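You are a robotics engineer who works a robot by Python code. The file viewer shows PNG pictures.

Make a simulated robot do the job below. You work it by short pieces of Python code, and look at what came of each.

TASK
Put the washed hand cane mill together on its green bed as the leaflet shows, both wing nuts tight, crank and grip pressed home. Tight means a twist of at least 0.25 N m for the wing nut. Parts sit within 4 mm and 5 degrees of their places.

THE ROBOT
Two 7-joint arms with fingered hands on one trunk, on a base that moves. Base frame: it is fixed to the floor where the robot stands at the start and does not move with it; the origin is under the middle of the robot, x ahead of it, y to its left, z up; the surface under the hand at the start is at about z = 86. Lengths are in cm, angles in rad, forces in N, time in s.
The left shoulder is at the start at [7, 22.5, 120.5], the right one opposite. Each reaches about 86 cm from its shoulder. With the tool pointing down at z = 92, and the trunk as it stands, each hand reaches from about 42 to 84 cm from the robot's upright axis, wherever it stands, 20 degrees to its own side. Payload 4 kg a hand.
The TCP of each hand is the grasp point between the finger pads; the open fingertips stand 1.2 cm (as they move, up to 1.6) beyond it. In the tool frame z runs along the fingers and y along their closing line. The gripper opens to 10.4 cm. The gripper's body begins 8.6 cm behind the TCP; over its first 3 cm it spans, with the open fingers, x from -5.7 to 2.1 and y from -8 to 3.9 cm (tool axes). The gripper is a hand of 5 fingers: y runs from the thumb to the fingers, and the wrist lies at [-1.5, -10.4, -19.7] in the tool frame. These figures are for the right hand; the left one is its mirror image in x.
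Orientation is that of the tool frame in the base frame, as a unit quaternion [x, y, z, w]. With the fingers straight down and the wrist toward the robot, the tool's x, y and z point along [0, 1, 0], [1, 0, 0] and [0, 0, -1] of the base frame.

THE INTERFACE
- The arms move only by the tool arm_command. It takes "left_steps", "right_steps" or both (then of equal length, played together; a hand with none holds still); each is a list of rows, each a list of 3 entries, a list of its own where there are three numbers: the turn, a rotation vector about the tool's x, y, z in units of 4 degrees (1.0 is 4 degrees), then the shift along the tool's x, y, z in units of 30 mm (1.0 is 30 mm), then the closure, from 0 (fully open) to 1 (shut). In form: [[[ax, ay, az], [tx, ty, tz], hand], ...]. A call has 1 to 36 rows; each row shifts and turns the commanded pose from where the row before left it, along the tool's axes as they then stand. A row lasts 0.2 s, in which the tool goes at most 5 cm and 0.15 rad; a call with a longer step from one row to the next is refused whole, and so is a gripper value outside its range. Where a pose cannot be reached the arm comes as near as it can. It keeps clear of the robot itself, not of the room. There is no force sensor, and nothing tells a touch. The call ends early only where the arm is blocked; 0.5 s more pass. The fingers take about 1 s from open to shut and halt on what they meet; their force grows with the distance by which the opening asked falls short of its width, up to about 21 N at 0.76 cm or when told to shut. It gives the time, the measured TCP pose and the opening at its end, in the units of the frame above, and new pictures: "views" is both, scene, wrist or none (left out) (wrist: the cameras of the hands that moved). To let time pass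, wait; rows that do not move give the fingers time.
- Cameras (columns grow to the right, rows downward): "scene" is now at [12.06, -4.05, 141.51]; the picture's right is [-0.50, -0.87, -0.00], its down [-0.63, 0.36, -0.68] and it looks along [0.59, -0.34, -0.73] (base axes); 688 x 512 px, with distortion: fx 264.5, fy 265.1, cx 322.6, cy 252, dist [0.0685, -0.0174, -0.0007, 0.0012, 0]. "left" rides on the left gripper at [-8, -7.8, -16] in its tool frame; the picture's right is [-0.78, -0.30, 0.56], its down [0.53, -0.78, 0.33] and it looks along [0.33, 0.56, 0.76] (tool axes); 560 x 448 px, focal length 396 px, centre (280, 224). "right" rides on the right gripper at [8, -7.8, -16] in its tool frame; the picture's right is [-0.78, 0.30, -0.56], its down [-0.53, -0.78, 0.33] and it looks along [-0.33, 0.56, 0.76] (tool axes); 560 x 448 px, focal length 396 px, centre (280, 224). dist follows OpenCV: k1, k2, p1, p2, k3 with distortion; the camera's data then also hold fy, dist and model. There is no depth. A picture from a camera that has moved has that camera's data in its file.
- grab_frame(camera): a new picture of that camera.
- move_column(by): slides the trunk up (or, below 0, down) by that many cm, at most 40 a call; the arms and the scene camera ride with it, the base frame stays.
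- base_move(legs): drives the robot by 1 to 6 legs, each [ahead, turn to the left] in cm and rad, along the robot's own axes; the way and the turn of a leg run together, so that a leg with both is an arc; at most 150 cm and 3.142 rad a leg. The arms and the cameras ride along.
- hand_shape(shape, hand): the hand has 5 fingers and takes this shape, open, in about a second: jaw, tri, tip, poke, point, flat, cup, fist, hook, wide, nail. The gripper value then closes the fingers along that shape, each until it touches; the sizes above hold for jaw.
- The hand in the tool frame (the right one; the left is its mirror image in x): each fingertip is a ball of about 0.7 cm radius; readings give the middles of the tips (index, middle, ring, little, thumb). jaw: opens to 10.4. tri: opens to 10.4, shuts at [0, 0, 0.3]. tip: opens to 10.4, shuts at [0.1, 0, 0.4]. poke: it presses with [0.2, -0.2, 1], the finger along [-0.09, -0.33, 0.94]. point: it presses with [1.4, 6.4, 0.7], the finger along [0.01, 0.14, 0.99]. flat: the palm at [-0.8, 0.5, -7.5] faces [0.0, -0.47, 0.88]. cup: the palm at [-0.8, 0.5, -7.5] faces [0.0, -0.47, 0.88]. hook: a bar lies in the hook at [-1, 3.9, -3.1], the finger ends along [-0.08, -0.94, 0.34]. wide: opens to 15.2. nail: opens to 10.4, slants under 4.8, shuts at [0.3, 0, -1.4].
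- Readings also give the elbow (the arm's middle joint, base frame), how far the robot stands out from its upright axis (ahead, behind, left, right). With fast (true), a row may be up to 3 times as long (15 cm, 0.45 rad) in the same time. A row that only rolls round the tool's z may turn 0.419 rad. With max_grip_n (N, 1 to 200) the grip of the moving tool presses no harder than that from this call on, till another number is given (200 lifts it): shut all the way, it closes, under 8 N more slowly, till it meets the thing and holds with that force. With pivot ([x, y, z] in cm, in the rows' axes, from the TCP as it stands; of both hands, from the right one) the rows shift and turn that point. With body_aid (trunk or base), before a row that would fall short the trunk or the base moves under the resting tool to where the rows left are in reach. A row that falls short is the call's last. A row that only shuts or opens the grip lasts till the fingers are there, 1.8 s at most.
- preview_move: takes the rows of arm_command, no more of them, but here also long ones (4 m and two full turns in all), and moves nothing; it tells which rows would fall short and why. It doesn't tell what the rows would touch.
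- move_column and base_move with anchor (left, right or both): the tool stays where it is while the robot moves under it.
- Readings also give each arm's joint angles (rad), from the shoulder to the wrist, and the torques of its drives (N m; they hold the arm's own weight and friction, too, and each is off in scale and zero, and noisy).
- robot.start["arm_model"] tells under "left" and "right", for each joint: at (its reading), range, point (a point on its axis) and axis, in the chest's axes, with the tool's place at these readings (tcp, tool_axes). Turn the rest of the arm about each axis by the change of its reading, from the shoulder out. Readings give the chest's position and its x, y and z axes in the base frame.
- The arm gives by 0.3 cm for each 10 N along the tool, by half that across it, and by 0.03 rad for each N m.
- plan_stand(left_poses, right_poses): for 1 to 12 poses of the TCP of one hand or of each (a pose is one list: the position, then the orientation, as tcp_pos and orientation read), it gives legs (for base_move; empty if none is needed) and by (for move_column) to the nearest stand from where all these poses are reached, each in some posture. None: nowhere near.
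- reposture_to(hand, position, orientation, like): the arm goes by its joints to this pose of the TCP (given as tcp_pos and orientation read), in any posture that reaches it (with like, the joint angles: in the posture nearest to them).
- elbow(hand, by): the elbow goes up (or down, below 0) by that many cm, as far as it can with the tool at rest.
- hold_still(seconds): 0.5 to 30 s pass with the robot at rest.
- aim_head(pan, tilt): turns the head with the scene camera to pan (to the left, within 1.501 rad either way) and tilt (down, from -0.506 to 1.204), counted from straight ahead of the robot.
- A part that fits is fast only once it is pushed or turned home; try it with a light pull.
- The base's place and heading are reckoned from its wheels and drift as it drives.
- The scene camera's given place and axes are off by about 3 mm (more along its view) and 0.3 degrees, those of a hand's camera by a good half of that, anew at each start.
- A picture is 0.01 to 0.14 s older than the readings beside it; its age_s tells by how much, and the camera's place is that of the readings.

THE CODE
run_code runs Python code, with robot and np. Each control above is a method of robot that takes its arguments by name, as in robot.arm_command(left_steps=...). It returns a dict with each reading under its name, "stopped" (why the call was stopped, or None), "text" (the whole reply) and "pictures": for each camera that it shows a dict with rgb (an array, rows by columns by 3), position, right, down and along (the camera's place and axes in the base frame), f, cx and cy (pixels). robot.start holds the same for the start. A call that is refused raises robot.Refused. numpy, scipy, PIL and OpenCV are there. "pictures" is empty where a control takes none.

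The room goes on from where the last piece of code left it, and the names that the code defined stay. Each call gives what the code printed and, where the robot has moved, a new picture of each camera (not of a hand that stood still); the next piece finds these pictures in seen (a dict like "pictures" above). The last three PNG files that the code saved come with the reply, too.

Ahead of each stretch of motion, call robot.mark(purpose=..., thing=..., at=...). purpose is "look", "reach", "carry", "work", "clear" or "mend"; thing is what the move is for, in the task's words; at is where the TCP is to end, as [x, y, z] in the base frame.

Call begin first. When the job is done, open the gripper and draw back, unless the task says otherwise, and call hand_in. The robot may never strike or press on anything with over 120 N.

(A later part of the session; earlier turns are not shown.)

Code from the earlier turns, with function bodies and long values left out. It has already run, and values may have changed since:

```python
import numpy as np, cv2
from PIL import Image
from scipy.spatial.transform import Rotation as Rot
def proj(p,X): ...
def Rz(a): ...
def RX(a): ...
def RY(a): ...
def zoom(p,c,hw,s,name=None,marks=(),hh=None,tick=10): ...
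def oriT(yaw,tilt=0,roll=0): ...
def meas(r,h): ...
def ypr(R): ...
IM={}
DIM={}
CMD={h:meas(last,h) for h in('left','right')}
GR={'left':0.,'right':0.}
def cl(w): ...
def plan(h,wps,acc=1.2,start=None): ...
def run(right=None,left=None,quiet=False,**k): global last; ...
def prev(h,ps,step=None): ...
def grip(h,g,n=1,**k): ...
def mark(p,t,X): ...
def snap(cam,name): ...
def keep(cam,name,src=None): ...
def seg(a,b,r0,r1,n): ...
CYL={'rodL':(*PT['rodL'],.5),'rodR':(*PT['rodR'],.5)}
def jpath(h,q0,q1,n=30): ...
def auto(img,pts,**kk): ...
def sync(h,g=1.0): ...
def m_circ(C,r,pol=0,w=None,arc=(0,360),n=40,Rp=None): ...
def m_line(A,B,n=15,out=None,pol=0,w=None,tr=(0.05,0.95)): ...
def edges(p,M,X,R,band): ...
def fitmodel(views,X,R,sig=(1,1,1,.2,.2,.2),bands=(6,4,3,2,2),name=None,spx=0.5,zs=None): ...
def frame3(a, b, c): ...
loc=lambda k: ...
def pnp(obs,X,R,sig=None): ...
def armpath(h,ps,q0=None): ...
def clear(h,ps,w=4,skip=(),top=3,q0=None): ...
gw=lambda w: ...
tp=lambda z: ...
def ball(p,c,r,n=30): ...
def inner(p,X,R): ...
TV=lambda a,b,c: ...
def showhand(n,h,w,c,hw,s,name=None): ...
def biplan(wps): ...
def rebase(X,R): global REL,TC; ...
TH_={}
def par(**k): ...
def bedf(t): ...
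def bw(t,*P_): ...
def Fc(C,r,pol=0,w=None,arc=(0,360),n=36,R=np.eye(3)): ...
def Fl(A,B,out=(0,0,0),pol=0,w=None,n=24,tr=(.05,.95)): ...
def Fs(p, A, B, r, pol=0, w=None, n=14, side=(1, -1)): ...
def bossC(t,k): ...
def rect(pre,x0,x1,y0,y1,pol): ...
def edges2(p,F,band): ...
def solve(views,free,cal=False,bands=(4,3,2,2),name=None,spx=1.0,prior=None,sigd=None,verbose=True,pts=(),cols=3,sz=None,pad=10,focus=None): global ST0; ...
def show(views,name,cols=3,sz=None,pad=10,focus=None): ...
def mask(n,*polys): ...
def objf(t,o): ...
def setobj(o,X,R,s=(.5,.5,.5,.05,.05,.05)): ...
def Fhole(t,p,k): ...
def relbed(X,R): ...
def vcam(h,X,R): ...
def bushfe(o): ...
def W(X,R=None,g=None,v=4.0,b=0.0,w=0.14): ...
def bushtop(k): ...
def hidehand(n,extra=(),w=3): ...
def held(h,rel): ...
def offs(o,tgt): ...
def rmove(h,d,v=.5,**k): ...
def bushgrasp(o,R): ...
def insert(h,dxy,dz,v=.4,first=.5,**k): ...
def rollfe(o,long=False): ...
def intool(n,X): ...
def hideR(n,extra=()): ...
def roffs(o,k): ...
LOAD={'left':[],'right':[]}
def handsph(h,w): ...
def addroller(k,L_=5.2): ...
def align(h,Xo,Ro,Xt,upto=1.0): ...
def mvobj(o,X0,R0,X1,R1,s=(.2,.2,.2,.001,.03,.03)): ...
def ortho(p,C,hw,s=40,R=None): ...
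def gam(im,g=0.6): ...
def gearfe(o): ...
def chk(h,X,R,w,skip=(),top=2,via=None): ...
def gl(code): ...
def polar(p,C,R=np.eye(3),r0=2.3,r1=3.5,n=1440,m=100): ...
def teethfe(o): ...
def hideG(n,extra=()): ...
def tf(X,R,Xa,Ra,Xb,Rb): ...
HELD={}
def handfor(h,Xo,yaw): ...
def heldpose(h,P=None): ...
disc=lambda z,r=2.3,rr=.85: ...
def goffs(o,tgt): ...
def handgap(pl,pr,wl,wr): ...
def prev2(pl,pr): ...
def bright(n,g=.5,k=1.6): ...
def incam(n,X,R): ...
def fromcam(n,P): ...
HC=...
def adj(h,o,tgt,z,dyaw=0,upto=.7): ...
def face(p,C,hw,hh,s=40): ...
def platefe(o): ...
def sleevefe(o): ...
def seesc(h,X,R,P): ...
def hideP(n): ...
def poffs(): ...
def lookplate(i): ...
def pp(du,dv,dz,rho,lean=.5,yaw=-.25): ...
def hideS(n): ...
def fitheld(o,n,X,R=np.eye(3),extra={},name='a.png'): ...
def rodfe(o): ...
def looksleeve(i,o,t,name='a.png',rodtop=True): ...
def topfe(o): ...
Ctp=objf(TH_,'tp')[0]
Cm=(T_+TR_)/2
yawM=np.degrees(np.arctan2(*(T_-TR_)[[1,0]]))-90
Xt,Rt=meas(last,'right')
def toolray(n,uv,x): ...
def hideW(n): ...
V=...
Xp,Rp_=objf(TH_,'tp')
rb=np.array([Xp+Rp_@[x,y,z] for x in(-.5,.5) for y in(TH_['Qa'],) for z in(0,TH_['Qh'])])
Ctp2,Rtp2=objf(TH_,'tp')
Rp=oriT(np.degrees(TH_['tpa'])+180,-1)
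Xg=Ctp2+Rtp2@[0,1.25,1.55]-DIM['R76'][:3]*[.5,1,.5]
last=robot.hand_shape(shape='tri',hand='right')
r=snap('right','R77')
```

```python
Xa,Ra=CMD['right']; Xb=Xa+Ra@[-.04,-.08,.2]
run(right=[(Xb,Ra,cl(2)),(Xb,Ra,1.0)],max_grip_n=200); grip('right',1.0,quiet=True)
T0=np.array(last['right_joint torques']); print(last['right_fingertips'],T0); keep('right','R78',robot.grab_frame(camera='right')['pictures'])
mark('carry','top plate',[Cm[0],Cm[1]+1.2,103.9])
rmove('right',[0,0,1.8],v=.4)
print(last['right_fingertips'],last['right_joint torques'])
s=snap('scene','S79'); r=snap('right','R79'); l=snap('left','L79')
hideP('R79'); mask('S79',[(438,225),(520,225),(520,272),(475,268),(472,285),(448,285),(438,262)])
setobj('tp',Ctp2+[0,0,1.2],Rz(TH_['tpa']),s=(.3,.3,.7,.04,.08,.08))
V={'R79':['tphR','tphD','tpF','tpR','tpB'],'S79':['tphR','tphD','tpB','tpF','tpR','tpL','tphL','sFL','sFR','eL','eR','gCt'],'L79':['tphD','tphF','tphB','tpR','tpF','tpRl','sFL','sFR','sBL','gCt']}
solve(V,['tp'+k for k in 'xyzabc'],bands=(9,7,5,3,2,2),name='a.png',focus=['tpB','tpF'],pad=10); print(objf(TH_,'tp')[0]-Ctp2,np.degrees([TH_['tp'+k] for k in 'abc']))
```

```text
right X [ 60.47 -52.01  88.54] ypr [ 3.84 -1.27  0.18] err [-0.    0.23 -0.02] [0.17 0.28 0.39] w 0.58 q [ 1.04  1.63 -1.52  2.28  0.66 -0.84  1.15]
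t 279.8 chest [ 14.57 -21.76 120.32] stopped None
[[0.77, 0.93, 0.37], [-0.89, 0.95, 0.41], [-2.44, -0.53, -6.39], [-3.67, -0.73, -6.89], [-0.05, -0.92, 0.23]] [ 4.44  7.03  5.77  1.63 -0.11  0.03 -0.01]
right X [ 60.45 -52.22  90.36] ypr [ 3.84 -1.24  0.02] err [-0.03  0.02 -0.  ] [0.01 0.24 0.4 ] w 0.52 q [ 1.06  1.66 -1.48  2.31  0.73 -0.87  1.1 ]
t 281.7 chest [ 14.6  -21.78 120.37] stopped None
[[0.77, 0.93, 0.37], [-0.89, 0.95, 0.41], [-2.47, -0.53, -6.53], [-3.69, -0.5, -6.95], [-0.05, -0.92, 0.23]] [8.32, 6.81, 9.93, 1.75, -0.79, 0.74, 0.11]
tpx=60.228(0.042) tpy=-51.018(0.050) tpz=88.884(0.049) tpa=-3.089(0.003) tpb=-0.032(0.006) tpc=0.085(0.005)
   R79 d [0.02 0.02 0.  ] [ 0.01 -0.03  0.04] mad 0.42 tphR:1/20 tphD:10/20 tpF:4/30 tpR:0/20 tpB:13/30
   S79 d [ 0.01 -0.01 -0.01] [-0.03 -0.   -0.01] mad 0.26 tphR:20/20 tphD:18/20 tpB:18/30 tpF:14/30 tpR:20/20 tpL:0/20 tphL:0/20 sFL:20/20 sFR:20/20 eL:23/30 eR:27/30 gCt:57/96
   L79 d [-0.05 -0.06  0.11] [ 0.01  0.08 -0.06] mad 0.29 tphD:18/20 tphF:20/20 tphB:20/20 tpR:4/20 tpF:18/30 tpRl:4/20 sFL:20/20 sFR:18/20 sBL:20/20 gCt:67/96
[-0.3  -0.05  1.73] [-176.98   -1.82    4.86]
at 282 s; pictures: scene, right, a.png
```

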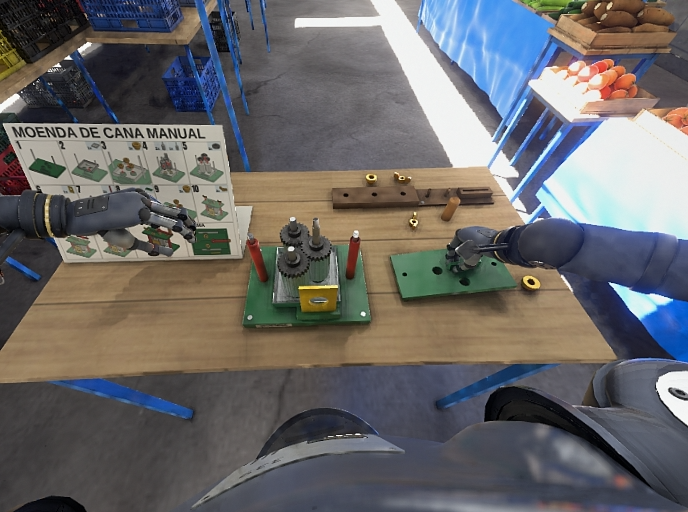

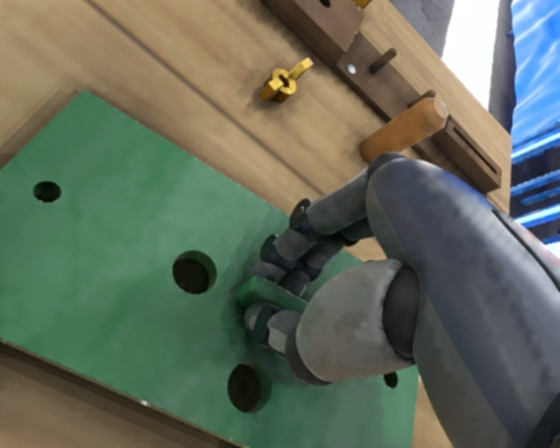

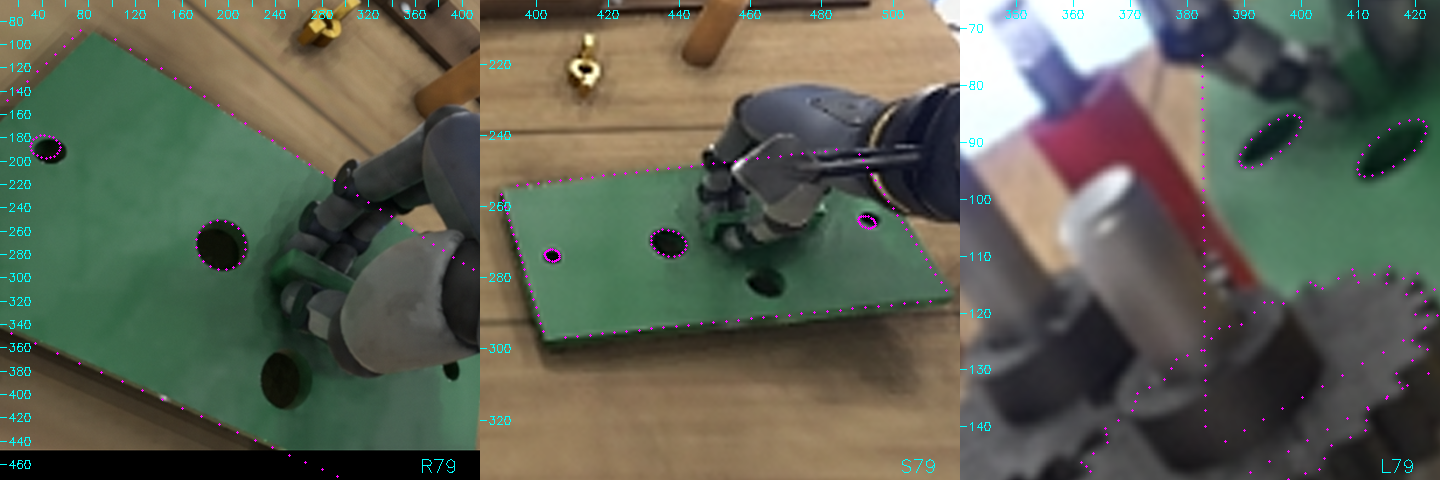

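```python
def fittop(i,extra={},show_=True,bands=(9,6,4,3,2,2),sm=None,Lf=None,Rf=None,Sf=None):
    R_,L_,S_=['%s%d'%(a,i) for a in 'RLS']; hideP(R_)
    V={R_:(Rf or ['tphR','tphD','tphB','tphL','tpF','tpR','tpB'])}
    if Sf!=[]: V[S_]=Sf or ['tphR','tphD','tphB','tpB','tpF','tpR','tpL','tphL','sFL','sFR','eL','eR','gCt']
    if Lf!=[]: V[L_]=Lf or ['tphD','tphF','tphB','tpR','tpF','tpRl','sFL','sFR','sBL','gCt']
    solve(V,['tp'+k for k in 'xyzabc'],bands=bands,name='a.png' if show_ else None,focus=['tpB','tpF'],pad=10,verbose=show_)
    Xo,Ro=objf(TH_,'tp'); HC['right']=incam(R_,Xo,Ro); Xt,Rt=IM[R_]['tool']; HELD['right']=(intool(R_,Xo),Rt.T@Ro)
    print(Xo,np.degrees([TH_['tp'+k] for k in 'abc']),'in hand',HELD['right'][0],np.degrees(Rot.from_matrix((Rt@oriT(180).T).T@Ro).as_rotvec()))
fittop(79,show_=False,bands=(5,4,3,2,2))
rmove('right',[0,0,4],v=.8)
s=snap('scene','S80'); r=snap('right','R80'); l=snap('left','L80'); mask('S80',[(445,215),(530,215),(530,262),(480,258),(478,272),(452,272),(445,255)])
setobj('tp',*fromcam('R80',HC['right']),s=(.3,.3,.4,.04,.08,.08)); fittop(80); print(last['right_joint torques'],last['right_fingertips'])
```

```text
[ 60.26 -51.08  88.85] [-177.3    -1.77    6.83] in hand [ 1.2  -0.09  1.5 ] [ 6.83 -0.6  -1.1 ]
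right X [ 60.42 -52.28  94.25] ypr [ 3.84 -1.24  0.02] err [-0.06 -0.04 -0.11] [0.01 0.24 0.4 ] w 0.51 q [ 1.11  1.7  -1.38  2.35  0.89 -0.94  1.  ]
t 283.3 chest [ 14.58 -21.78 120.37] stopped None
tpx=60.185(0.041) tpy=-51.228(0.050) tpz=92.711(0.044) tpa=-3.096(0.003) tpb=-0.066(0.005) tpc=0.161(0.004)
   R80 d [ 0.04 -0.01  0.01] [-0.01 -0.04 -0.02] mad 0.37 tphR:2/20 tphD:10/20 tphB:8/20 tphL:3/20 tpF:12/30 tpR:0/20 tpB:13/30
   S80 d [ 0.01 -0.01 -0.  ] [-0.02 -0.01 -0.04] mad 0.23 tphR:20/20 tphD:15/20 tphB:9/20 tpB:29/30 tpF:14/30 tpR:19/20 tpL:4/20 tphL:0/20 sFL:20/20 sFR:20/20 eL:22/30 eR:27/30 gCt:57/96
   L80 d [-0.05 -0.04  0.11] [ 0.    0.09 -0.03] mad 0.31 tphD:20/20 tphF:20/20 tphB:20/20 tpR:5/20 tpF:15/30 tpRl:3/20 sFL:20/20 sFR:18/20 sBL:20/20 gCt:69/96
[ 60.18 -51.23  92.71] [-177.37   -3.78    9.23] in hand [ 1.09 -0.16  1.57] [ 9.2  -2.63 -1.  ]
[8.21, 5.84, 10.27, 0.46, -0.82, 0.91, 0.12] [[0.77, 0.93, 0.37], [-0.89, 0.95, 0.41], [-2.47, -0.53, -6.53], [-3.69, -0.5, -6.95], [0.01, -0.92, 0.23]]
at 283 s; pictures: scene, right, a.png
```

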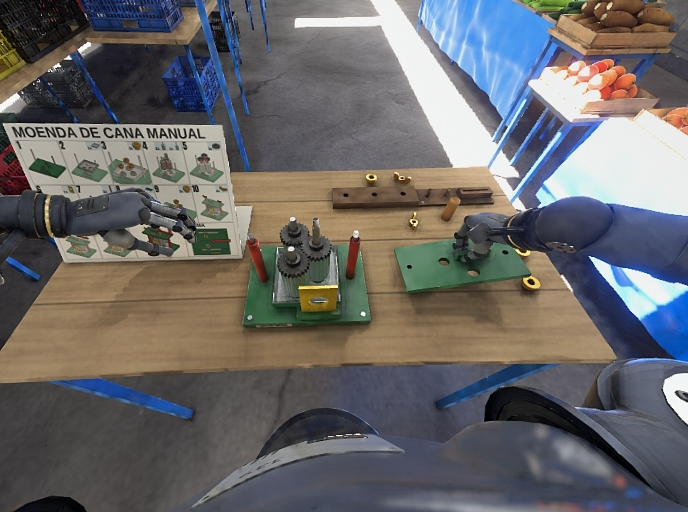

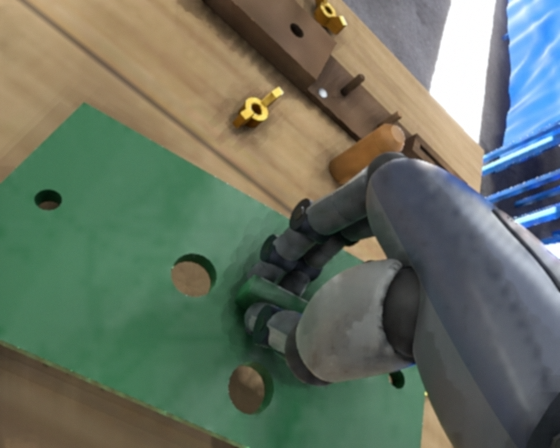

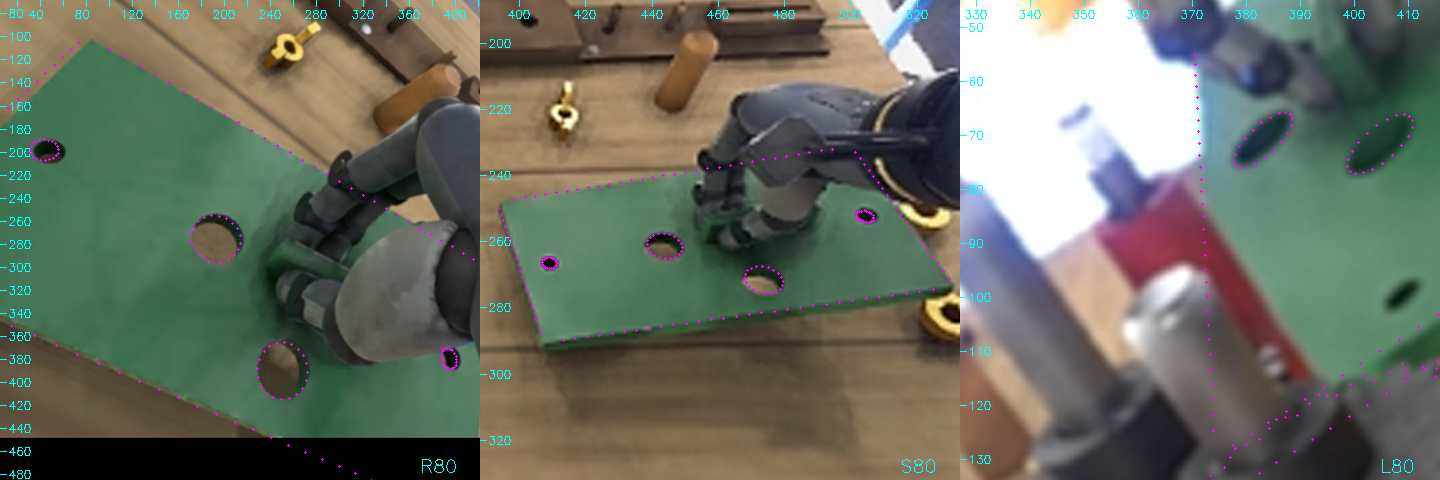

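```python
Xo,Ro=objf(TH_,'tp'); X1,R1=align('right',Xo,Ro,Xo+[0,0,1.0]); print(ypr(R1))
run(right=plan('right',[W(X1,R1,v=.5,w=.035)]))
s=snap('scene','S81'); r=snap('right','R81'); l=snap('left','L81'); mask('S81',[(445,210),(530,210),(530,258),(480,255),(478,269),(452,269),(445,252)])
setobj('tp',*fromcam('R81',HC['right']),s=(.3,.3,.4,.04,.08,.08)); fittop(81); print(last['right_joint torques'],last['right_fingertips'])
```

```text
[3.29 2.85 9.14]
right X [ 60.46 -52.44  95.07] ypr [3.37 2.64 9.48] err [ 0.07  0.05 -0.12] [0.32 0.23 0.09] w 0.53 q [ 1.1   1.81 -1.42  2.32  0.96 -0.67  0.99]
t 284.7 chest [ 14.59 -21.78 120.37] stopped None
tpx=60.142(0.045) tpy=-51.092(0.054) tpz=93.741(0.046) tpa=-3.082(0.004) tpb=-0.033(0.005) tpc=0.023(0.003)
   R81 d [-0.06 -0.07  0.  ] [-0.04  0.05  0.01] mad 0.83 tphR:2/20 tphD:3/20 tphB:5/20 tphL:1/20 tpF:4/30 tpR:0/20 tpB:5/30
   S81 d [ 0.   -0.02 -0.05] [-0.04 -0.02  0.05] mad 0.37 tphR:7/20 tphD:11/20 tphB:4/20 tpB:14/30 tpF:11/30 tpR:18/20 tpL:0/20 tphL:0/20 sFL:20/20 sFR:20/20 eL:23/30 eR:22/30 gCt:56/96
   L81 d [-0.08 -0.07  0.11] [-0.01  0.03 -0.1 ] mad 0.32 tphD:0/20 tphF:20/20 tphB:15/20 tpR:4/20 tpF:8/30 tpRl:14/20 sFL:20/20 sFR:18/20 sBL:20/20 gCt:68/96
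[ 60.14 -51.09  93.74] [-176.58   -1.88    1.33] in hand [ 1.04 -0.34  1.51] [10.81 -4.52 -0.27]
[6.07, 6.96, 10.3, 0.45, -0.37, 1.54, 0.16] [[0.77, 0.93, 0.37], [-0.89, 0.95, 0.41], [-2.51, -0.38, -6.53], [-3.69, -0.5, -7.07], [0.0, -0.94, 0.16]]
at 285 s; pictures: scene, right, a.png
```

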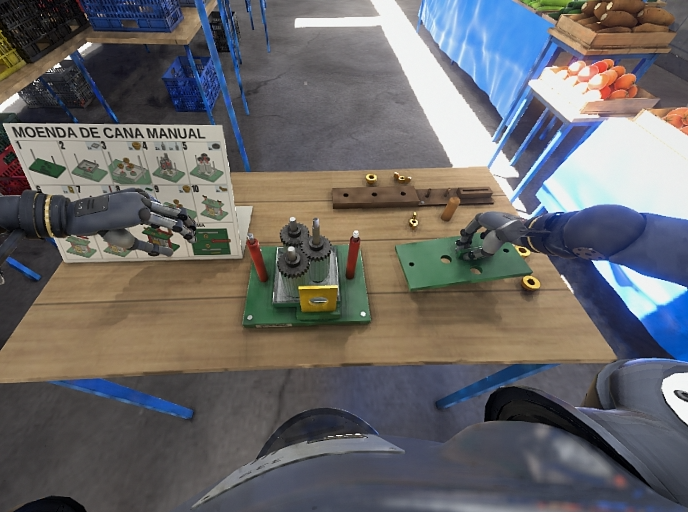

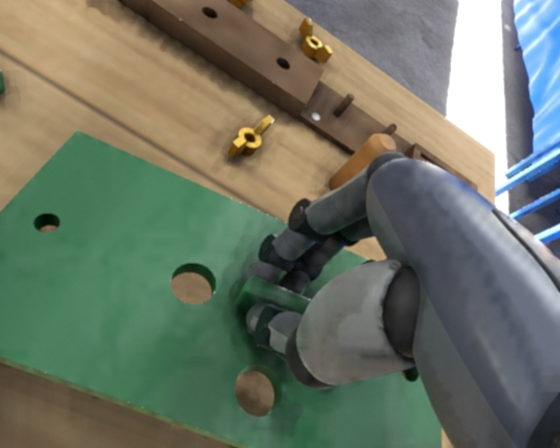

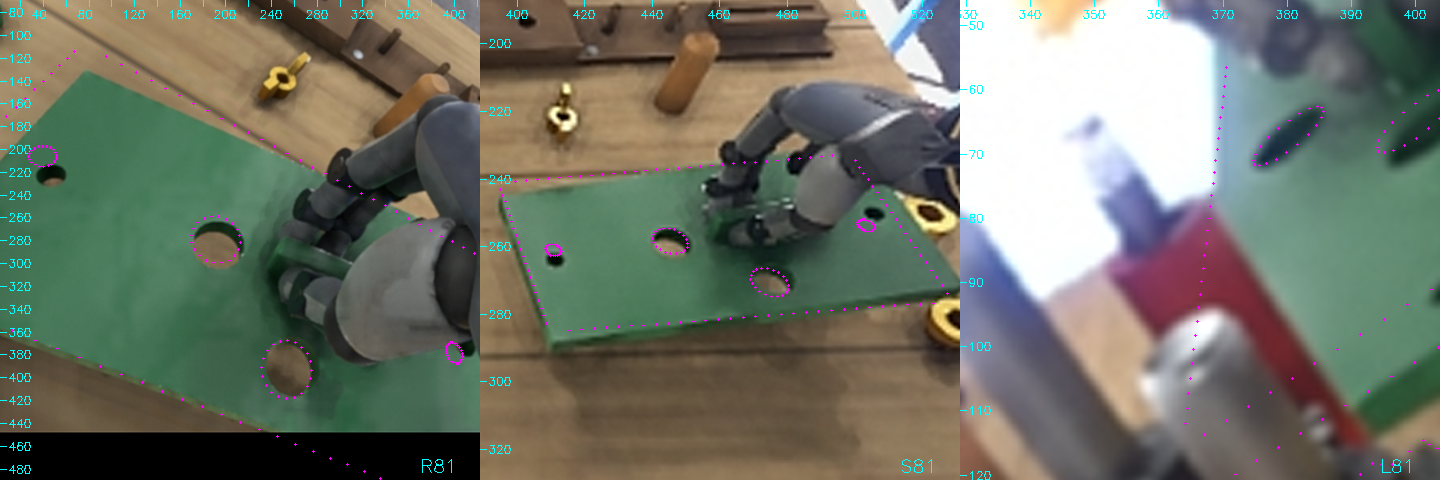

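```python
setobj('tp',[60.15,-51.3,93.6],Rz(np.radians(-177.4))@RY(np.radians(-3))@RX(np.radians(9)),s=(.3,.3,.4,.04,.08,.08)); fittop(81)
def tipsin(n):
    Xo,Ro=objf(TH_,'tp'); Xt,Rt=IM[n]['tool']; rl,Rr=HELD['right']
    for nm,k in(('index',0),('middle',1),('thumb',4)): print(nm,Rr.T@(np.array(last['right_fingertips'][k])-rl))
tipsin('R81')
Image.fromarray(np.hstack([gam(zoom(IM[n],(275,300),60,4)) for n in('R78','R80','R81')])).save('b.png')
```

```text
tpx=60.279(0.041) tpy=-51.450(0.048) tpz=93.442(0.043) tpa=-3.074(0.003) tpb=-0.058(0.004) tpc=0.116(0.003)
   R81 d [ 0.03 -0.01 -0.07] [-0.03 -0.01 -0.02] mad 0.57 tphR:8/20 tphD:8/20 tphB:5/20 tphL:5/20 tpF:14/30 tpR:8/20 tpB:13/30
   S81 d [-0.01 -0.01 -0.03] [-0.01 -0.03 -0.04] mad 0.21 tphR:20/20 tphD:12/20 tphB:10/20 tpB:26/30 tpF:11/30 tpR:19/20 tpL:5/20 tphL:0/20 sFL:20/20 sFR:20/20 eL:23/30 eR:21/30 gCt:55/96
   L81 d [-0.05 -0.08  0.1 ] [ 0.05  0.09 -0.05] mad 0.25 tphD:20/20 tphF:20/20 tphB:20/20 tpR:15/20 tpF:18/30 tpRl:12/20 sFL:20/20 sFR:18/20 sBL:20/20 gCt:67/96
[ 60.28 -51.45  93.44] [-176.13   -3.34    6.65] in hand [ 0.72 -0.19  1.84] [16.12 -6.    0.35]
index [-0.96  0.38  1.53]
middle [-1.    1.96  1.04]
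thumb [0.92 1.14 1.33]
at 285 s; pictures: a.png, b.png
```

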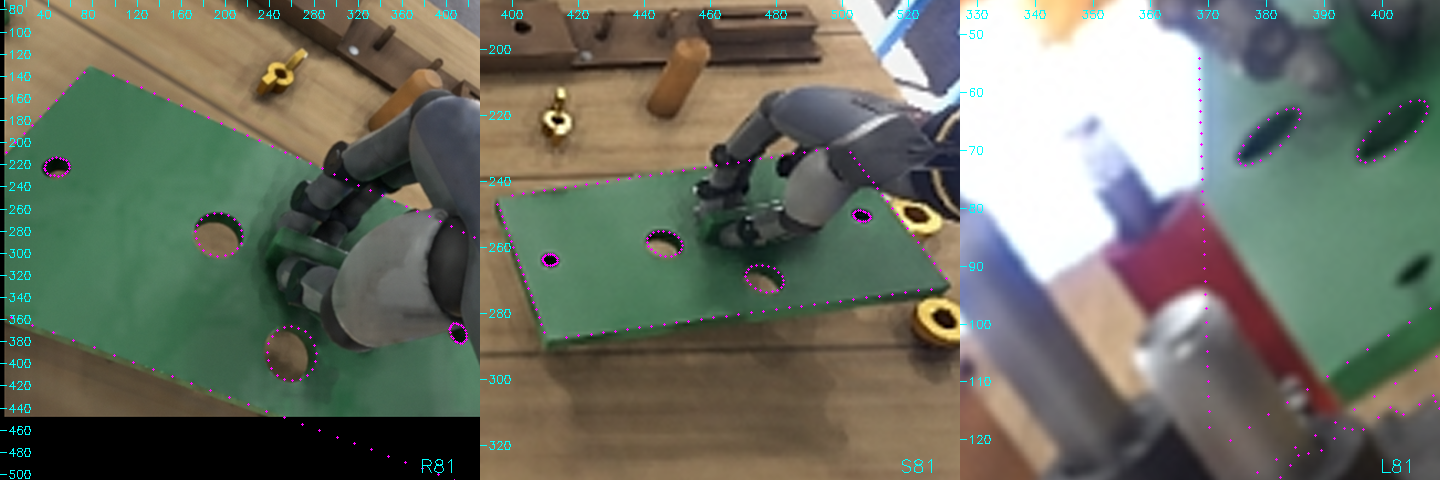

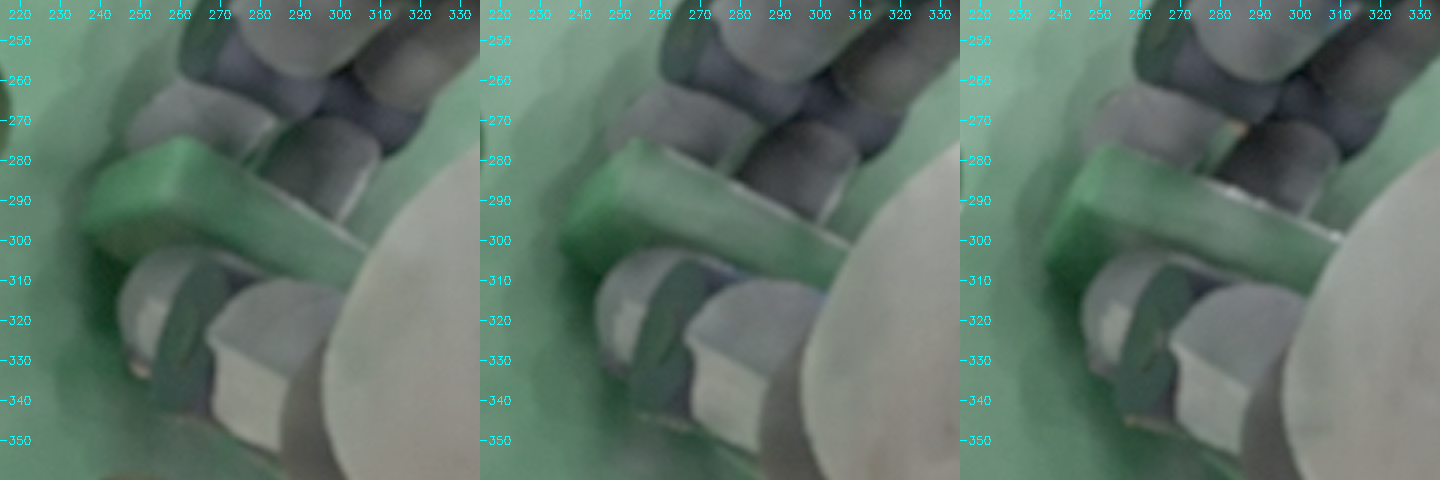

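```python
import time
time.sleep(1.5)
s=snap('scene','S82'); r=snap('right','R82'); l=snap('left','L82'); IM['S82']['mask']=IM['S81']['mask']
fittop(82,show_=False); tipsin('R82'); print(robot.grab_frame(camera='right')['text'][:300])
```

```text
[ 60.28 -51.46  93.43] [-176.12   -3.37    6.61] in hand [ 0.71 -0.18  1.85] [16.08 -6.03  0.36]
index [-0.95  0.37  1.54]
middle [-0.99  1.96  1.05]
thumb [0.92 1.13 1.34]
taken
at 285 s; pictures: none, as the robot has not moved
```

```python
CYL['shaftR']=(59.46,-20.6,107.1,.67)
rl,Rr=HELD['right']
LOAD['right']=[(*(rl+Rr@[x,y,-.6]),.65) for x in np.linspace(-5.6,5.6,7) for y in np.linspace(-11.6,11.6,14)]
def handforR(h,Xo,Ro): rl,Rr=HELD[h]; R=Ro@Rr.T; return np.array(Xo)-R@rl,R
Rtar=Rz(np.radians(.5))@RY(np.radians(-2))@RX(np.radians(9))
XR,RR_=handforR('right',[Cm[0],Cm[1],109.5],Rtar); print(XR,ypr(RR_))
ry=lambda y:Rz(np.radians(y-ypr(RR_)[0]))@RR_
Xa=CMD['right'][0]
pr=plan('right',[W([60.5,-52,100],ry(18),v=1.6,b=3,w=.07),W([60,-49,110],ry(100),v=2.5,b=5,w=.11),W([59.5,-36,112.7],ry(168),v=2.5,b=5,w=.11),W(XR+[0,0,1.2],RR_,v=2.5,b=1,w=.08),W(XR,v=.7)],acc=.5)
print(len(pr),clear('right',pr,.6,top=6)); prev('right',pr)
print(min(handgap([(*CMD['left'],0)],pr,3.6,.6)))
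print([a[0].round(2).tolist() for a in armpath('right',pr)[::6]])
```

```text
[ 59.38 -17.23 111.25] [-179.76    4.02    7.1 ]
39 ([('shaftR', (0.7, 38, [3, 0, 3])), ('rodR', (3.2, 38, [12, 0, 6])), ('shaftF', (4.9, 38, [0, 3, 3])), ('shaftB', (5.1, 38, [0, -4, 2])), ('slR', (5.4, 38, [12, 0, 6])), ('rodL', (6.3, 38, [-7, 0, 0]))], 'IK ok', [1.79, 0.17, -1.63, 1.18, 2.44, -1.97, -1.77], 'elbow', [58.0, -41.0, 127.0])
right 39 rows: ['every row is in reach']
6.9
[[1.1, 1.82, -1.4, 2.32, 1.01, -0.67, 0.92], [1.15, 1.82, -1.22, 2.19, 1.78, -0.75, -0.05], [1.27, 1.6, -1.13, 1.92, 2.2, -1.24, -0.76], [1.37, 1.28, -1.07, 1.71, 2.28, -1.73, -1.09], [1.55, 0.93, -1.22, 1.6, 2.34, -2.0, -1.37], [1.83, 0.57, -1.63, 1.48, 2.47, -1.97, -1.7], [1.81, 0.19, -1.62, 1.19, 2.46, -1.99, -1.75]]
at 285 s; pictures: scene
```

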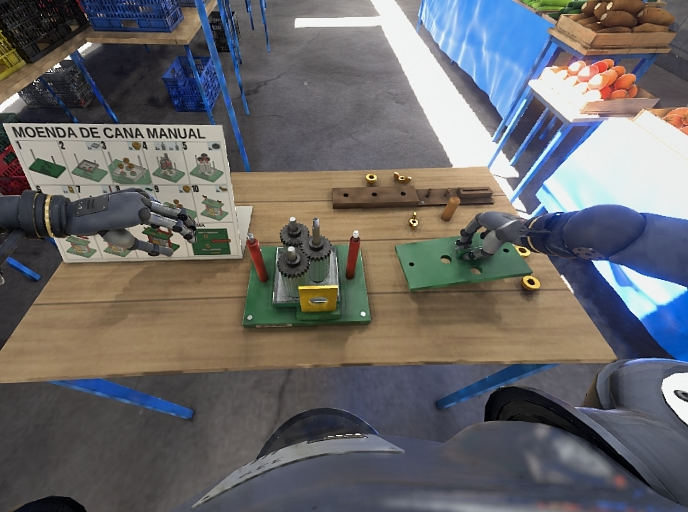

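```python
for up in(6,10,14):
    p_=plan('right',[W([60,-49,110],ry(100),v=2.5,b=5,w=.11),W([59.5,-36,112.7],ry(168),v=2.5,b=5,w=.11),W(XR+[0,0,1.2],RR_,v=2.5,b=1,w=.08),W(XR-[0,0,7],v=.7)],acc=.5,start=(Xa+[0,0,up],CMD['right'][1]))
    A=armpath('right',[(a[0]-[0,0,up],a[1],a[2]) for a in p_]); Q=np.array([a[0] for a in A]); print(up,all(a[1] for a in A),Q.min(0).round(2),Q.max(0).round(2),Q[-1].round(2))
```

```text
6 True [ 1.06  0.19 -1.54  1.23  0.99 -2.   -1.8 ] [ 1.6   1.82 -1.17  2.32  2.28 -0.58  0.94] [ 1.48  0.19 -1.54  1.23  2.14 -1.89 -1.8 ]
10 True [ 1.05  0.18 -1.47  1.2   0.99 -2.   -1.82] [ 1.48  1.82 -1.23  2.32  2.22 -0.56  0.94] [ 1.37  0.18 -1.47  1.2   2.01 -1.9  -1.82]
14 True [ 1.03  0.16 -1.47  1.16  0.98 -1.97 -1.87] [ 1.4   1.82 -1.29  2.32  2.21 -0.54  0.94] [ 1.29  0.16 -1.47  1.16  1.92 -1.88 -1.87]
at 285 s; pictures: none, as the robot has not moved
```

```python
pr=plan('right',[W([60.5,-52,100],ry(18),v=1.4,b=3,w=.07),W([60,-49,110],ry(100),v=2.2,b=5,w=.11),W([59.8,-38,112.7],ry(165),v=2,b=4,w=.09)],acc=.4)
print(len(pr),clear('right',pr,.6,top=3))
run(right=pr)
s=snap('scene','S83'); r=snap('right','R83'); l=snap('left','L83')
setobj('tp',*fromcam('R83',HC['right']),s=(.3,.3,.4,.05,.08,.08)); fittop(83,Sf=['tphR','tphL','tpF','tpB','tpL','tpR','sFL','sFR','eL','gCt'],Lf=[]); tipsin('R83')
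```

```text
32 ([('shaftR', (6.7, 30, [-11, 6, 0])), ('rodR', (7.2, 26, [-9, 6, 0])), ('slR', (8.4, 5, [12, 5, 6]))], 'IK ok', [1.88, 0.8, -1.69, 1.55, 2.46, -2.0, -1.73], 'elbow', [52.0, -61.0, 128.0])
right X [ 59.85 -38.01 112.84] ypr [165.1    4.48   7.01] err [ 0.05 -0.01  0.14] [0.2  0.43 0.1 ] w 0.49 q [ 1.86  0.79 -1.67  1.54  2.46 -2.01 -1.72]
t 291.6 chest [ 14.64 -21.7  120.41] stopped None
tpx=59.362(0.137) tpy=-38.668(0.063) tpz=110.750(0.120) tpa=-0.296(0.011) tpb=-0.000(0.008) tpc=0.111(0.011)
   R83 d [-0.03 -0.01  0.01] [-0.01  0.02 -0.01] mad 0.76 tphR:0/20 tphD:0/20 tphB:1/20 tphL:0/20 tpF:0/30 tpR:0/20 tpB:0/30
   S83 d [-0.01 -0.01 -0.  ] [-0.02  0.01  0.  ] mad 0.29 tphR:3/20 tphL:0/20 tpF:6/30 tpB:12/30 tpL:11/20 tpR:5/20 sFL:20/20 sFR:20/20 eL:24/30 gCt:58/96
[ 59.36 -38.67 110.75] [-16.94  -0.01   6.35] in hand [0.46 0.13 2.16] [13.43 -4.49 -2.07]
index [-0.72 -0.23  1.76]
middle [-0.67  1.73  1.59]
thumb [1.22 0.78 1.77]
at 292 s; pictures: scene, right, a.png
```

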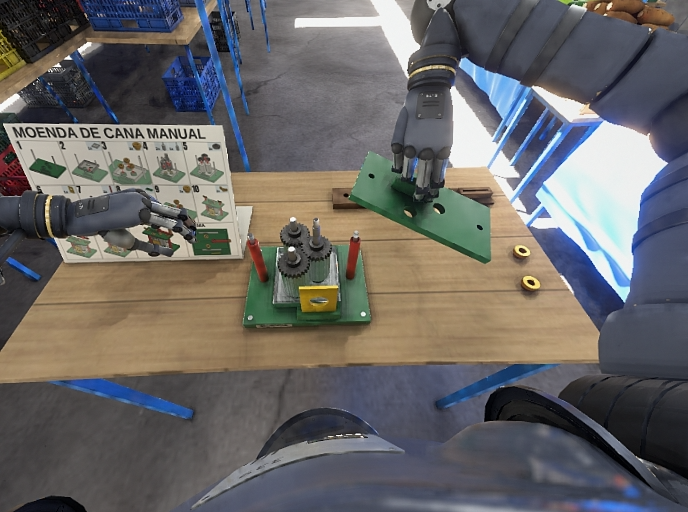

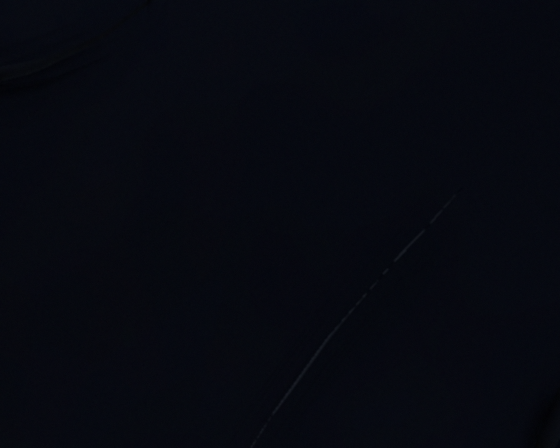

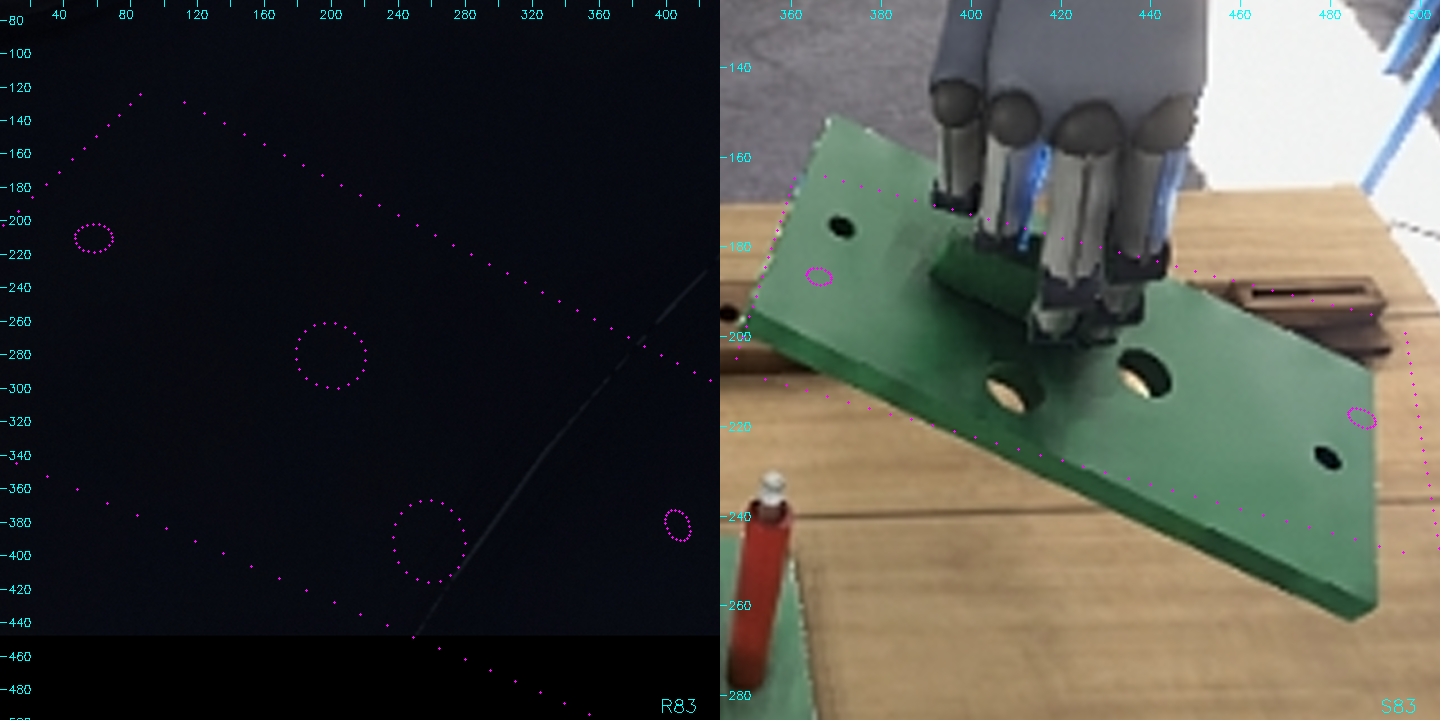

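```python
def hp(t,x,y): X,R=objf(t,'tp'); return X+R@np.array([x,y,0])
pts_=[('S83',lambda t:hp(t,0,t['Qy0']),(371.2,175.5),.5),('S83',lambda t:hp(t,0,-t['Qy0']),(479.5,227),.5),('S83',lambda t:hp(t,0,t['Qy2']),(438.5,208),.5),('S83',lambda t:hp(t,-t['Qb'],t['Qy1']),(410,211),.5),('S83',lambda t:hp(t,6,12),(368.5,150.5),.7),('S83',lambda t:hp(t,-6,-12),(490.5,259.5),.7)]
setobj('tp',*fromcam('R83',HC['right']),s=(.6,.6,.6,.2,.2,.3))
solve({'S83':['sFL','sFR','eL','gCt']},['tp'+k for k in 'xyzabc'],pts=pts_,bands=(2,2,2))
mask('S83',[(388,120),(455,120),(447,200),(412,203),(388,186)])
solve({'S83':['tphR','tphL','tphD','tphF','tpF','tpB','tpL','tpR','tpFl','sFL','sFR','eL','gCt'],'L83':['tpFl','tpF','tpL','tpLl','sFL','sFR','sBL','gCt']},['tp'+k for k in 'xyzabc'],bands=(4,3,2,2),name='a.png',focus=['tpF','tpB'],pad=15)
Xo,Ro=objf(TH_,'tp'); Xt,Rt=meas(last,'right'); HELD['right']=(Rt.T@(Xo-Xt),Rt.T@Ro); print(Xo,np.degrees([TH_['tp'+k] for k in 'abc'])); tipsin('R83'); print(last['right_fingertips'])
```

```text
tpx=59.648(0.153) tpy=-38.880(0.091) tpz=110.573(0.146) tpa=-0.355(0.011) tpb=-0.006(0.016) tpc=0.294(0.009)
   S83 d [-0.01 -0.01 -0.  ] [-0.02  0.   -0.02] mad 0.19 sFL:20/20 sFR:20/20 eL:24/30 gCt:58/96
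tpx=59.565(0.065) tpy=-38.833(0.050) tpz=110.689(0.047) tpa=-0.351(0.005) tpb=-0.010(0.005) tpc=0.300(0.003)
   S83 d [-0.   -0.01 -0.01] [-0.02  0.01 -0.03] mad 0.19 tphR:20/20 tphL:20/20 tphD:16/20 tphF:16/20 tpF:28/30 tpB:13/30 tpL:17/20 tpR:20/20 tpFl:29/30 sFL:20/20 sFR:20/20 eL:24/30 gCt:58/96
   L83 d [-0.04 -0.03  0.09] [-0.03  0.09 -0.04] mad 0.31 tpFl:0/30 tpF:0/30 tpL:10/20 tpLl:12/20 sFL:20/20 sFR:12/20 sBL:20/20 gCt:69/96
Traceback (most recent call last):
  File "code179", line 6, in <module>
    solve({'S83':['tphR','tphL','tphD','tphF','tpF','tpB','tpL','tpR','tpFl','sFL','sFR','eL','gCt'],'L83':['tpFl','tpF','tpL','tpLl','sFL','sFR','sBL','gCt']},['tp'+k for k in 'xyzabc'],bands=(4,3,2,2),name='a.png',focus=['tpF','tpB'],pad=15)
    ~~~~~^^^^^^^^^^^^^^^^^^^^^^^^^^^^^^^^^^^^^^^^^^^^^^^^^^^^^^^^^^^^^^^^^^^^^^^^^^^^^^^^^^^^^^^^^^^^^^^^^^^^^^^^^^^^^^^^^^^^^^^^^^^^^^^^^^^^^^^^^^^^^^^^^^^^^^^^^^^^^^^^^^^^^^^^^^^^^^^^^^^^^^^^^^^^^^^^^^^^^^^^^^^^^^^^^^^^^^^^^^^^^^^^^^^^^^^^^^
  File "code54", line 90, in solve
    if name: show(views,name,cols,sz,pad,focus)
             ~~~~^^^^^^^^^^^^^^^^^^^^^^^^^^^^^^
  File "code54", line 96, in show
    c=(u2.min(0)+u2.max(0))/2; hw=(u2.max(0)-u2.min(0)).max()/2+pad
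       ~~~~~~^^^
ValueError: zero-size array to reduction operation minimum which has no identity
at 292 s; pictures: none, as the robot has not moved
```

```python
Xo,Ro=objf(TH_,'tp'); Xt,Rt=meas(last,'right'); HELD['right']=(Rt.T@(Xo-Xt),Rt.T@Ro); print(Xo,np.degrees([TH_['tp'+k] for k in 'abc'])); tipsin('R83'); print(last['right_fingertips'],last['right_joint torques'])
Image.fromarray(cv2.resize(IM['L83']['rgb'],None,fx=2,fy=2,interpolation=cv2.INTER_CUBIC)).save('a.png')
t=time.time(); time.sleep(1.5); s=snap('scene','S84'); IM['S84']['mask']=IM['S83']['mask']
solve({'S84':['tphR','tphL','tphD','tphF','tpF','tpB','tpL','tpR','tpFl','sFL','sFR','eL','gCt']},['tp'+k for k in 'xyzabc'],bands=(4,3,2,2),name='b.png',focus=['tpF','tpB'],pad=15)
```

```text
[ 59.57 -38.83 110.69] [-20.13  -0.58  17.18]
index [-0.92  0.21  1.83]
middle [-0.98  2.1   1.29]
thumb [0.96 1.3  1.6 ]
[[1.06, 1.0, 0.56], [-0.88, 0.88, 0.27], [-2.51, -0.38, -6.53], [-3.69, -0.5, -7.07], [0.17, -0.96, 0.18]] [17.89, -1.11, 9.67, -2.16, 1.45, -0.76, 0.25]
tpx=59.617(0.116) tpy=-38.851(0.061) tpz=110.640(0.113) tpa=-0.354(0.006) tpb=-0.011(0.005) tpc=0.298(0.005)
   S84 d [-0.   -0.01  0.  ] [-0.02  0.   -0.02] mad 0.19 tphR:20/20 tphL:20/20 tphD:16/20 tphF:16/20 tpF:28/30 tpB:13/30 tpL:18/20 tpR:20/20 tpFl:29/30 sFL:20/20 sFR:20/20 eL:24/30 gCt:58/96
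at 292 s; pictures: a.png, b.png
```

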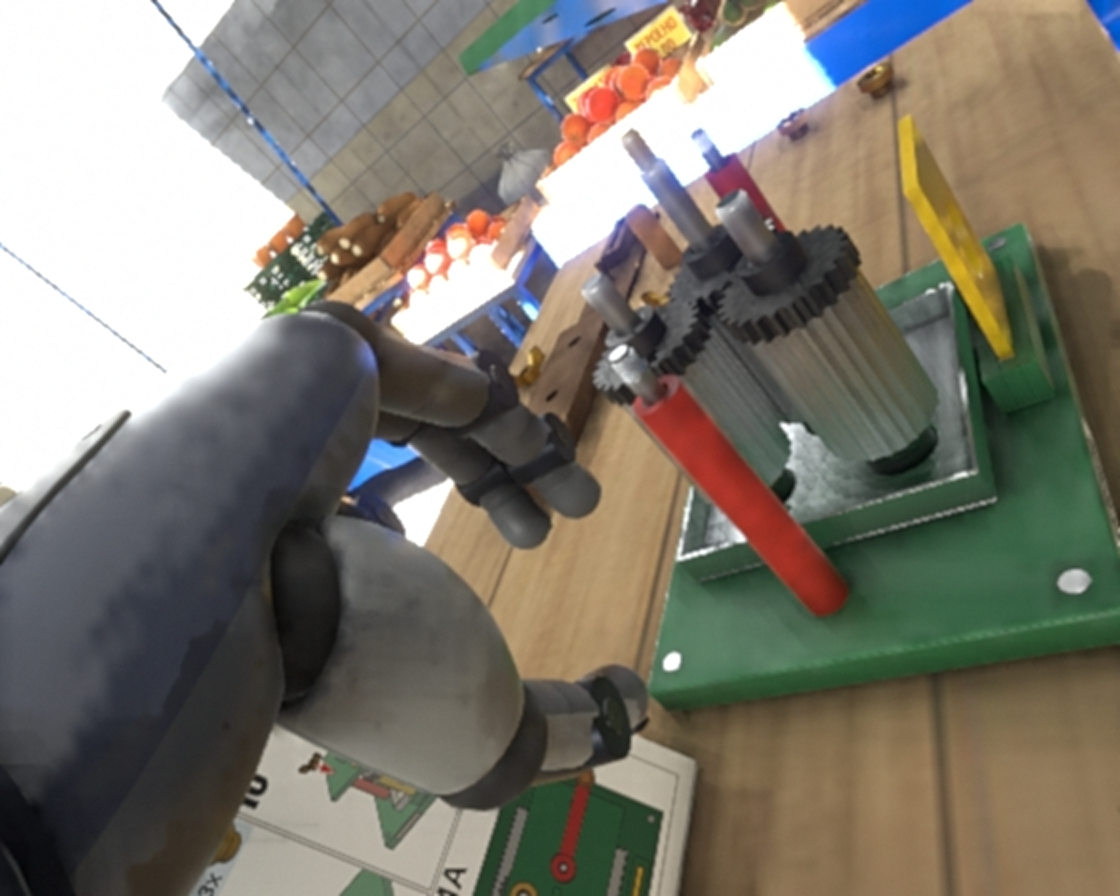

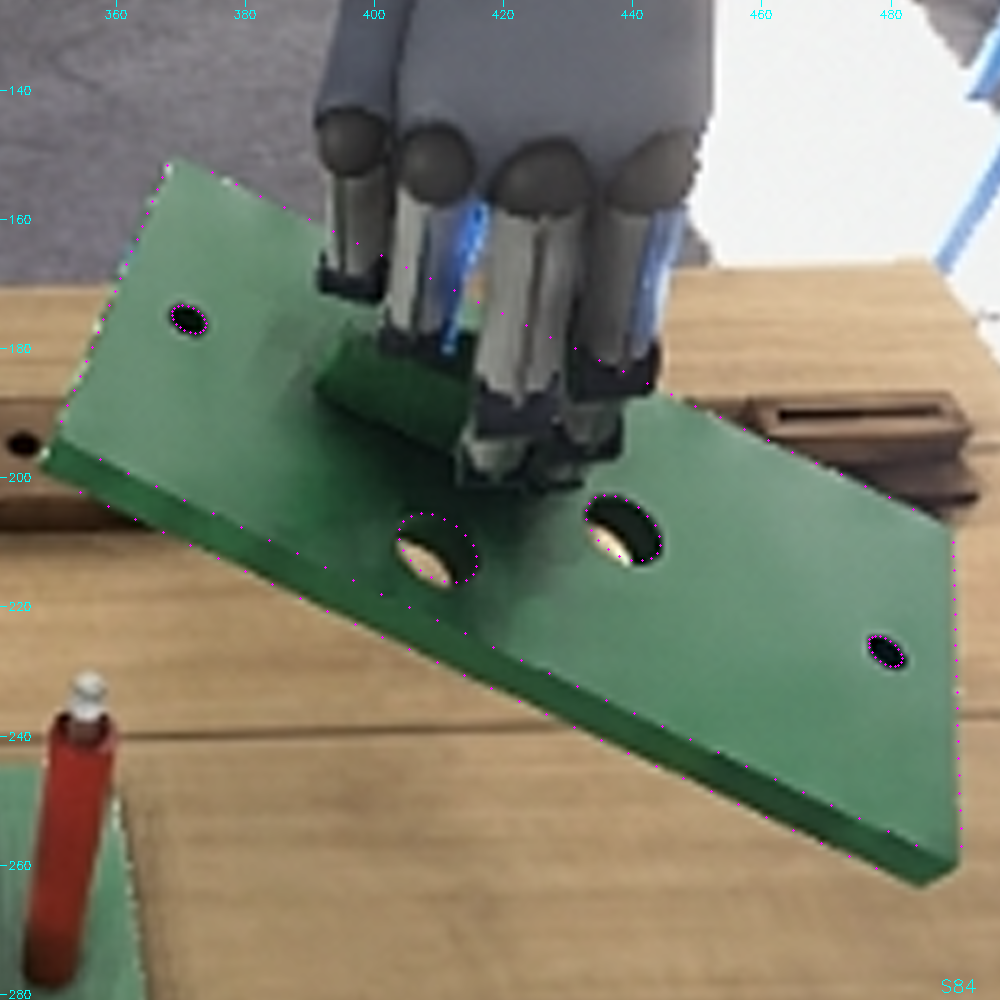

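```python
rl,Rr=HELD['right']
LOAD['right']=[(*(rl+Rr@[x,y,-.6]),.65) for x in np.linspace(-5.6,5.6,7) for y in np.linspace(-11.6,11.6,14)]
shD=np.array([59.45,-20.6,107.1])
Xo,Ro=objf(TH_,'tp'); D=Rz(np.radians(yawM)-TH_['tpa']); Rn=D@Ro
hD=Rn@[0,TH_['Qy2'],-.6]; Xn=np.array([shD[0]-hD[0],shD[1]-hD[1]-.05,110.2])
Xm,Rm_=meas(last,'right'); Xc,Rc_=CMD['right']
XR=Xn-D@(Xo-Xm)+(Xc-Xm); RR_=D@Rc_; print(XR,ypr(RR_))
pr=plan('right',[W(XR+[0,-2,.5],RR_,v=2.4,b=1.5,w=.07),W(XR,v=2)],acc=.5)
print(len(pr),clear('right',pr,.6,top=4)); prev('right',pr)
for a in armpath('right',pr+[(XR-[0,0,k],RR_,1) for k in(2,4,6,8)]): print(a[0].round(2),a[1])
```

```text
[ 59.28 -17.58 112.26] [-174.23    4.02    7.1 ]
12 ([('shaftR', (1.0, 11, [3, 0, 4])), ('rodR', (2.2, 11, [11, 1, 8])), ('slR', (4.4, 11, [11, 1, 8])), ('shaftF', (5.6, 11, [1, 4, 3]))], 'IK ok', [1.87, 0.15, -1.72, 1.18, 2.5, -1.99, -1.88], 'elbow', [57.0, -40.0, 130.0])
right 12 rows: ['every row is in reach']
[ 1.87  0.78 -1.68  1.55  2.46 -2.   -1.72] True
[ 1.87  0.74 -1.68  1.55  2.47 -1.99 -1.73] True
[ 1.86  0.7  -1.67  1.53  2.47 -1.99 -1.73] True
[ 1.86  0.63 -1.67  1.51  2.47 -1.98 -1.73] True
[ 1.85  0.57 -1.66  1.48  2.47 -1.98 -1.74] True
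[ 1.85  0.49 -1.66  1.44  2.47 -1.98 -1.76] True
[ 1.84  0.42 -1.65  1.4   2.47 -1.99 -1.77] True
[ 1.85  0.35 -1.66  1.34  2.47 -2.   -1.8 ] True
[ 1.86  0.27 -1.69  1.29  2.49 -2.   -1.84] True
[ 1.88  0.21 -1.72  1.24  2.5  -2.   -1.88] True
[ 1.87  0.18 -1.72  1.2   2.5  -1.99 -1.88] True
[ 1.87  0.15 -1.72  1.18  2.5  -1.99 -1.88] True
[ 1.84  0.16 -1.74  1.2   2.48 -1.96 -1.9 ] True
[ 1.81  0.16 -1.75  1.22  2.45 -1.93 -1.91] True
[ 1.78  0.17 -1.77  1.23  2.43 -1.9  -1.92] True
[ 1.75  0.17 -1.78  1.24  2.41 -1.87 -1.94] True
at 292 s; pictures: scene
```

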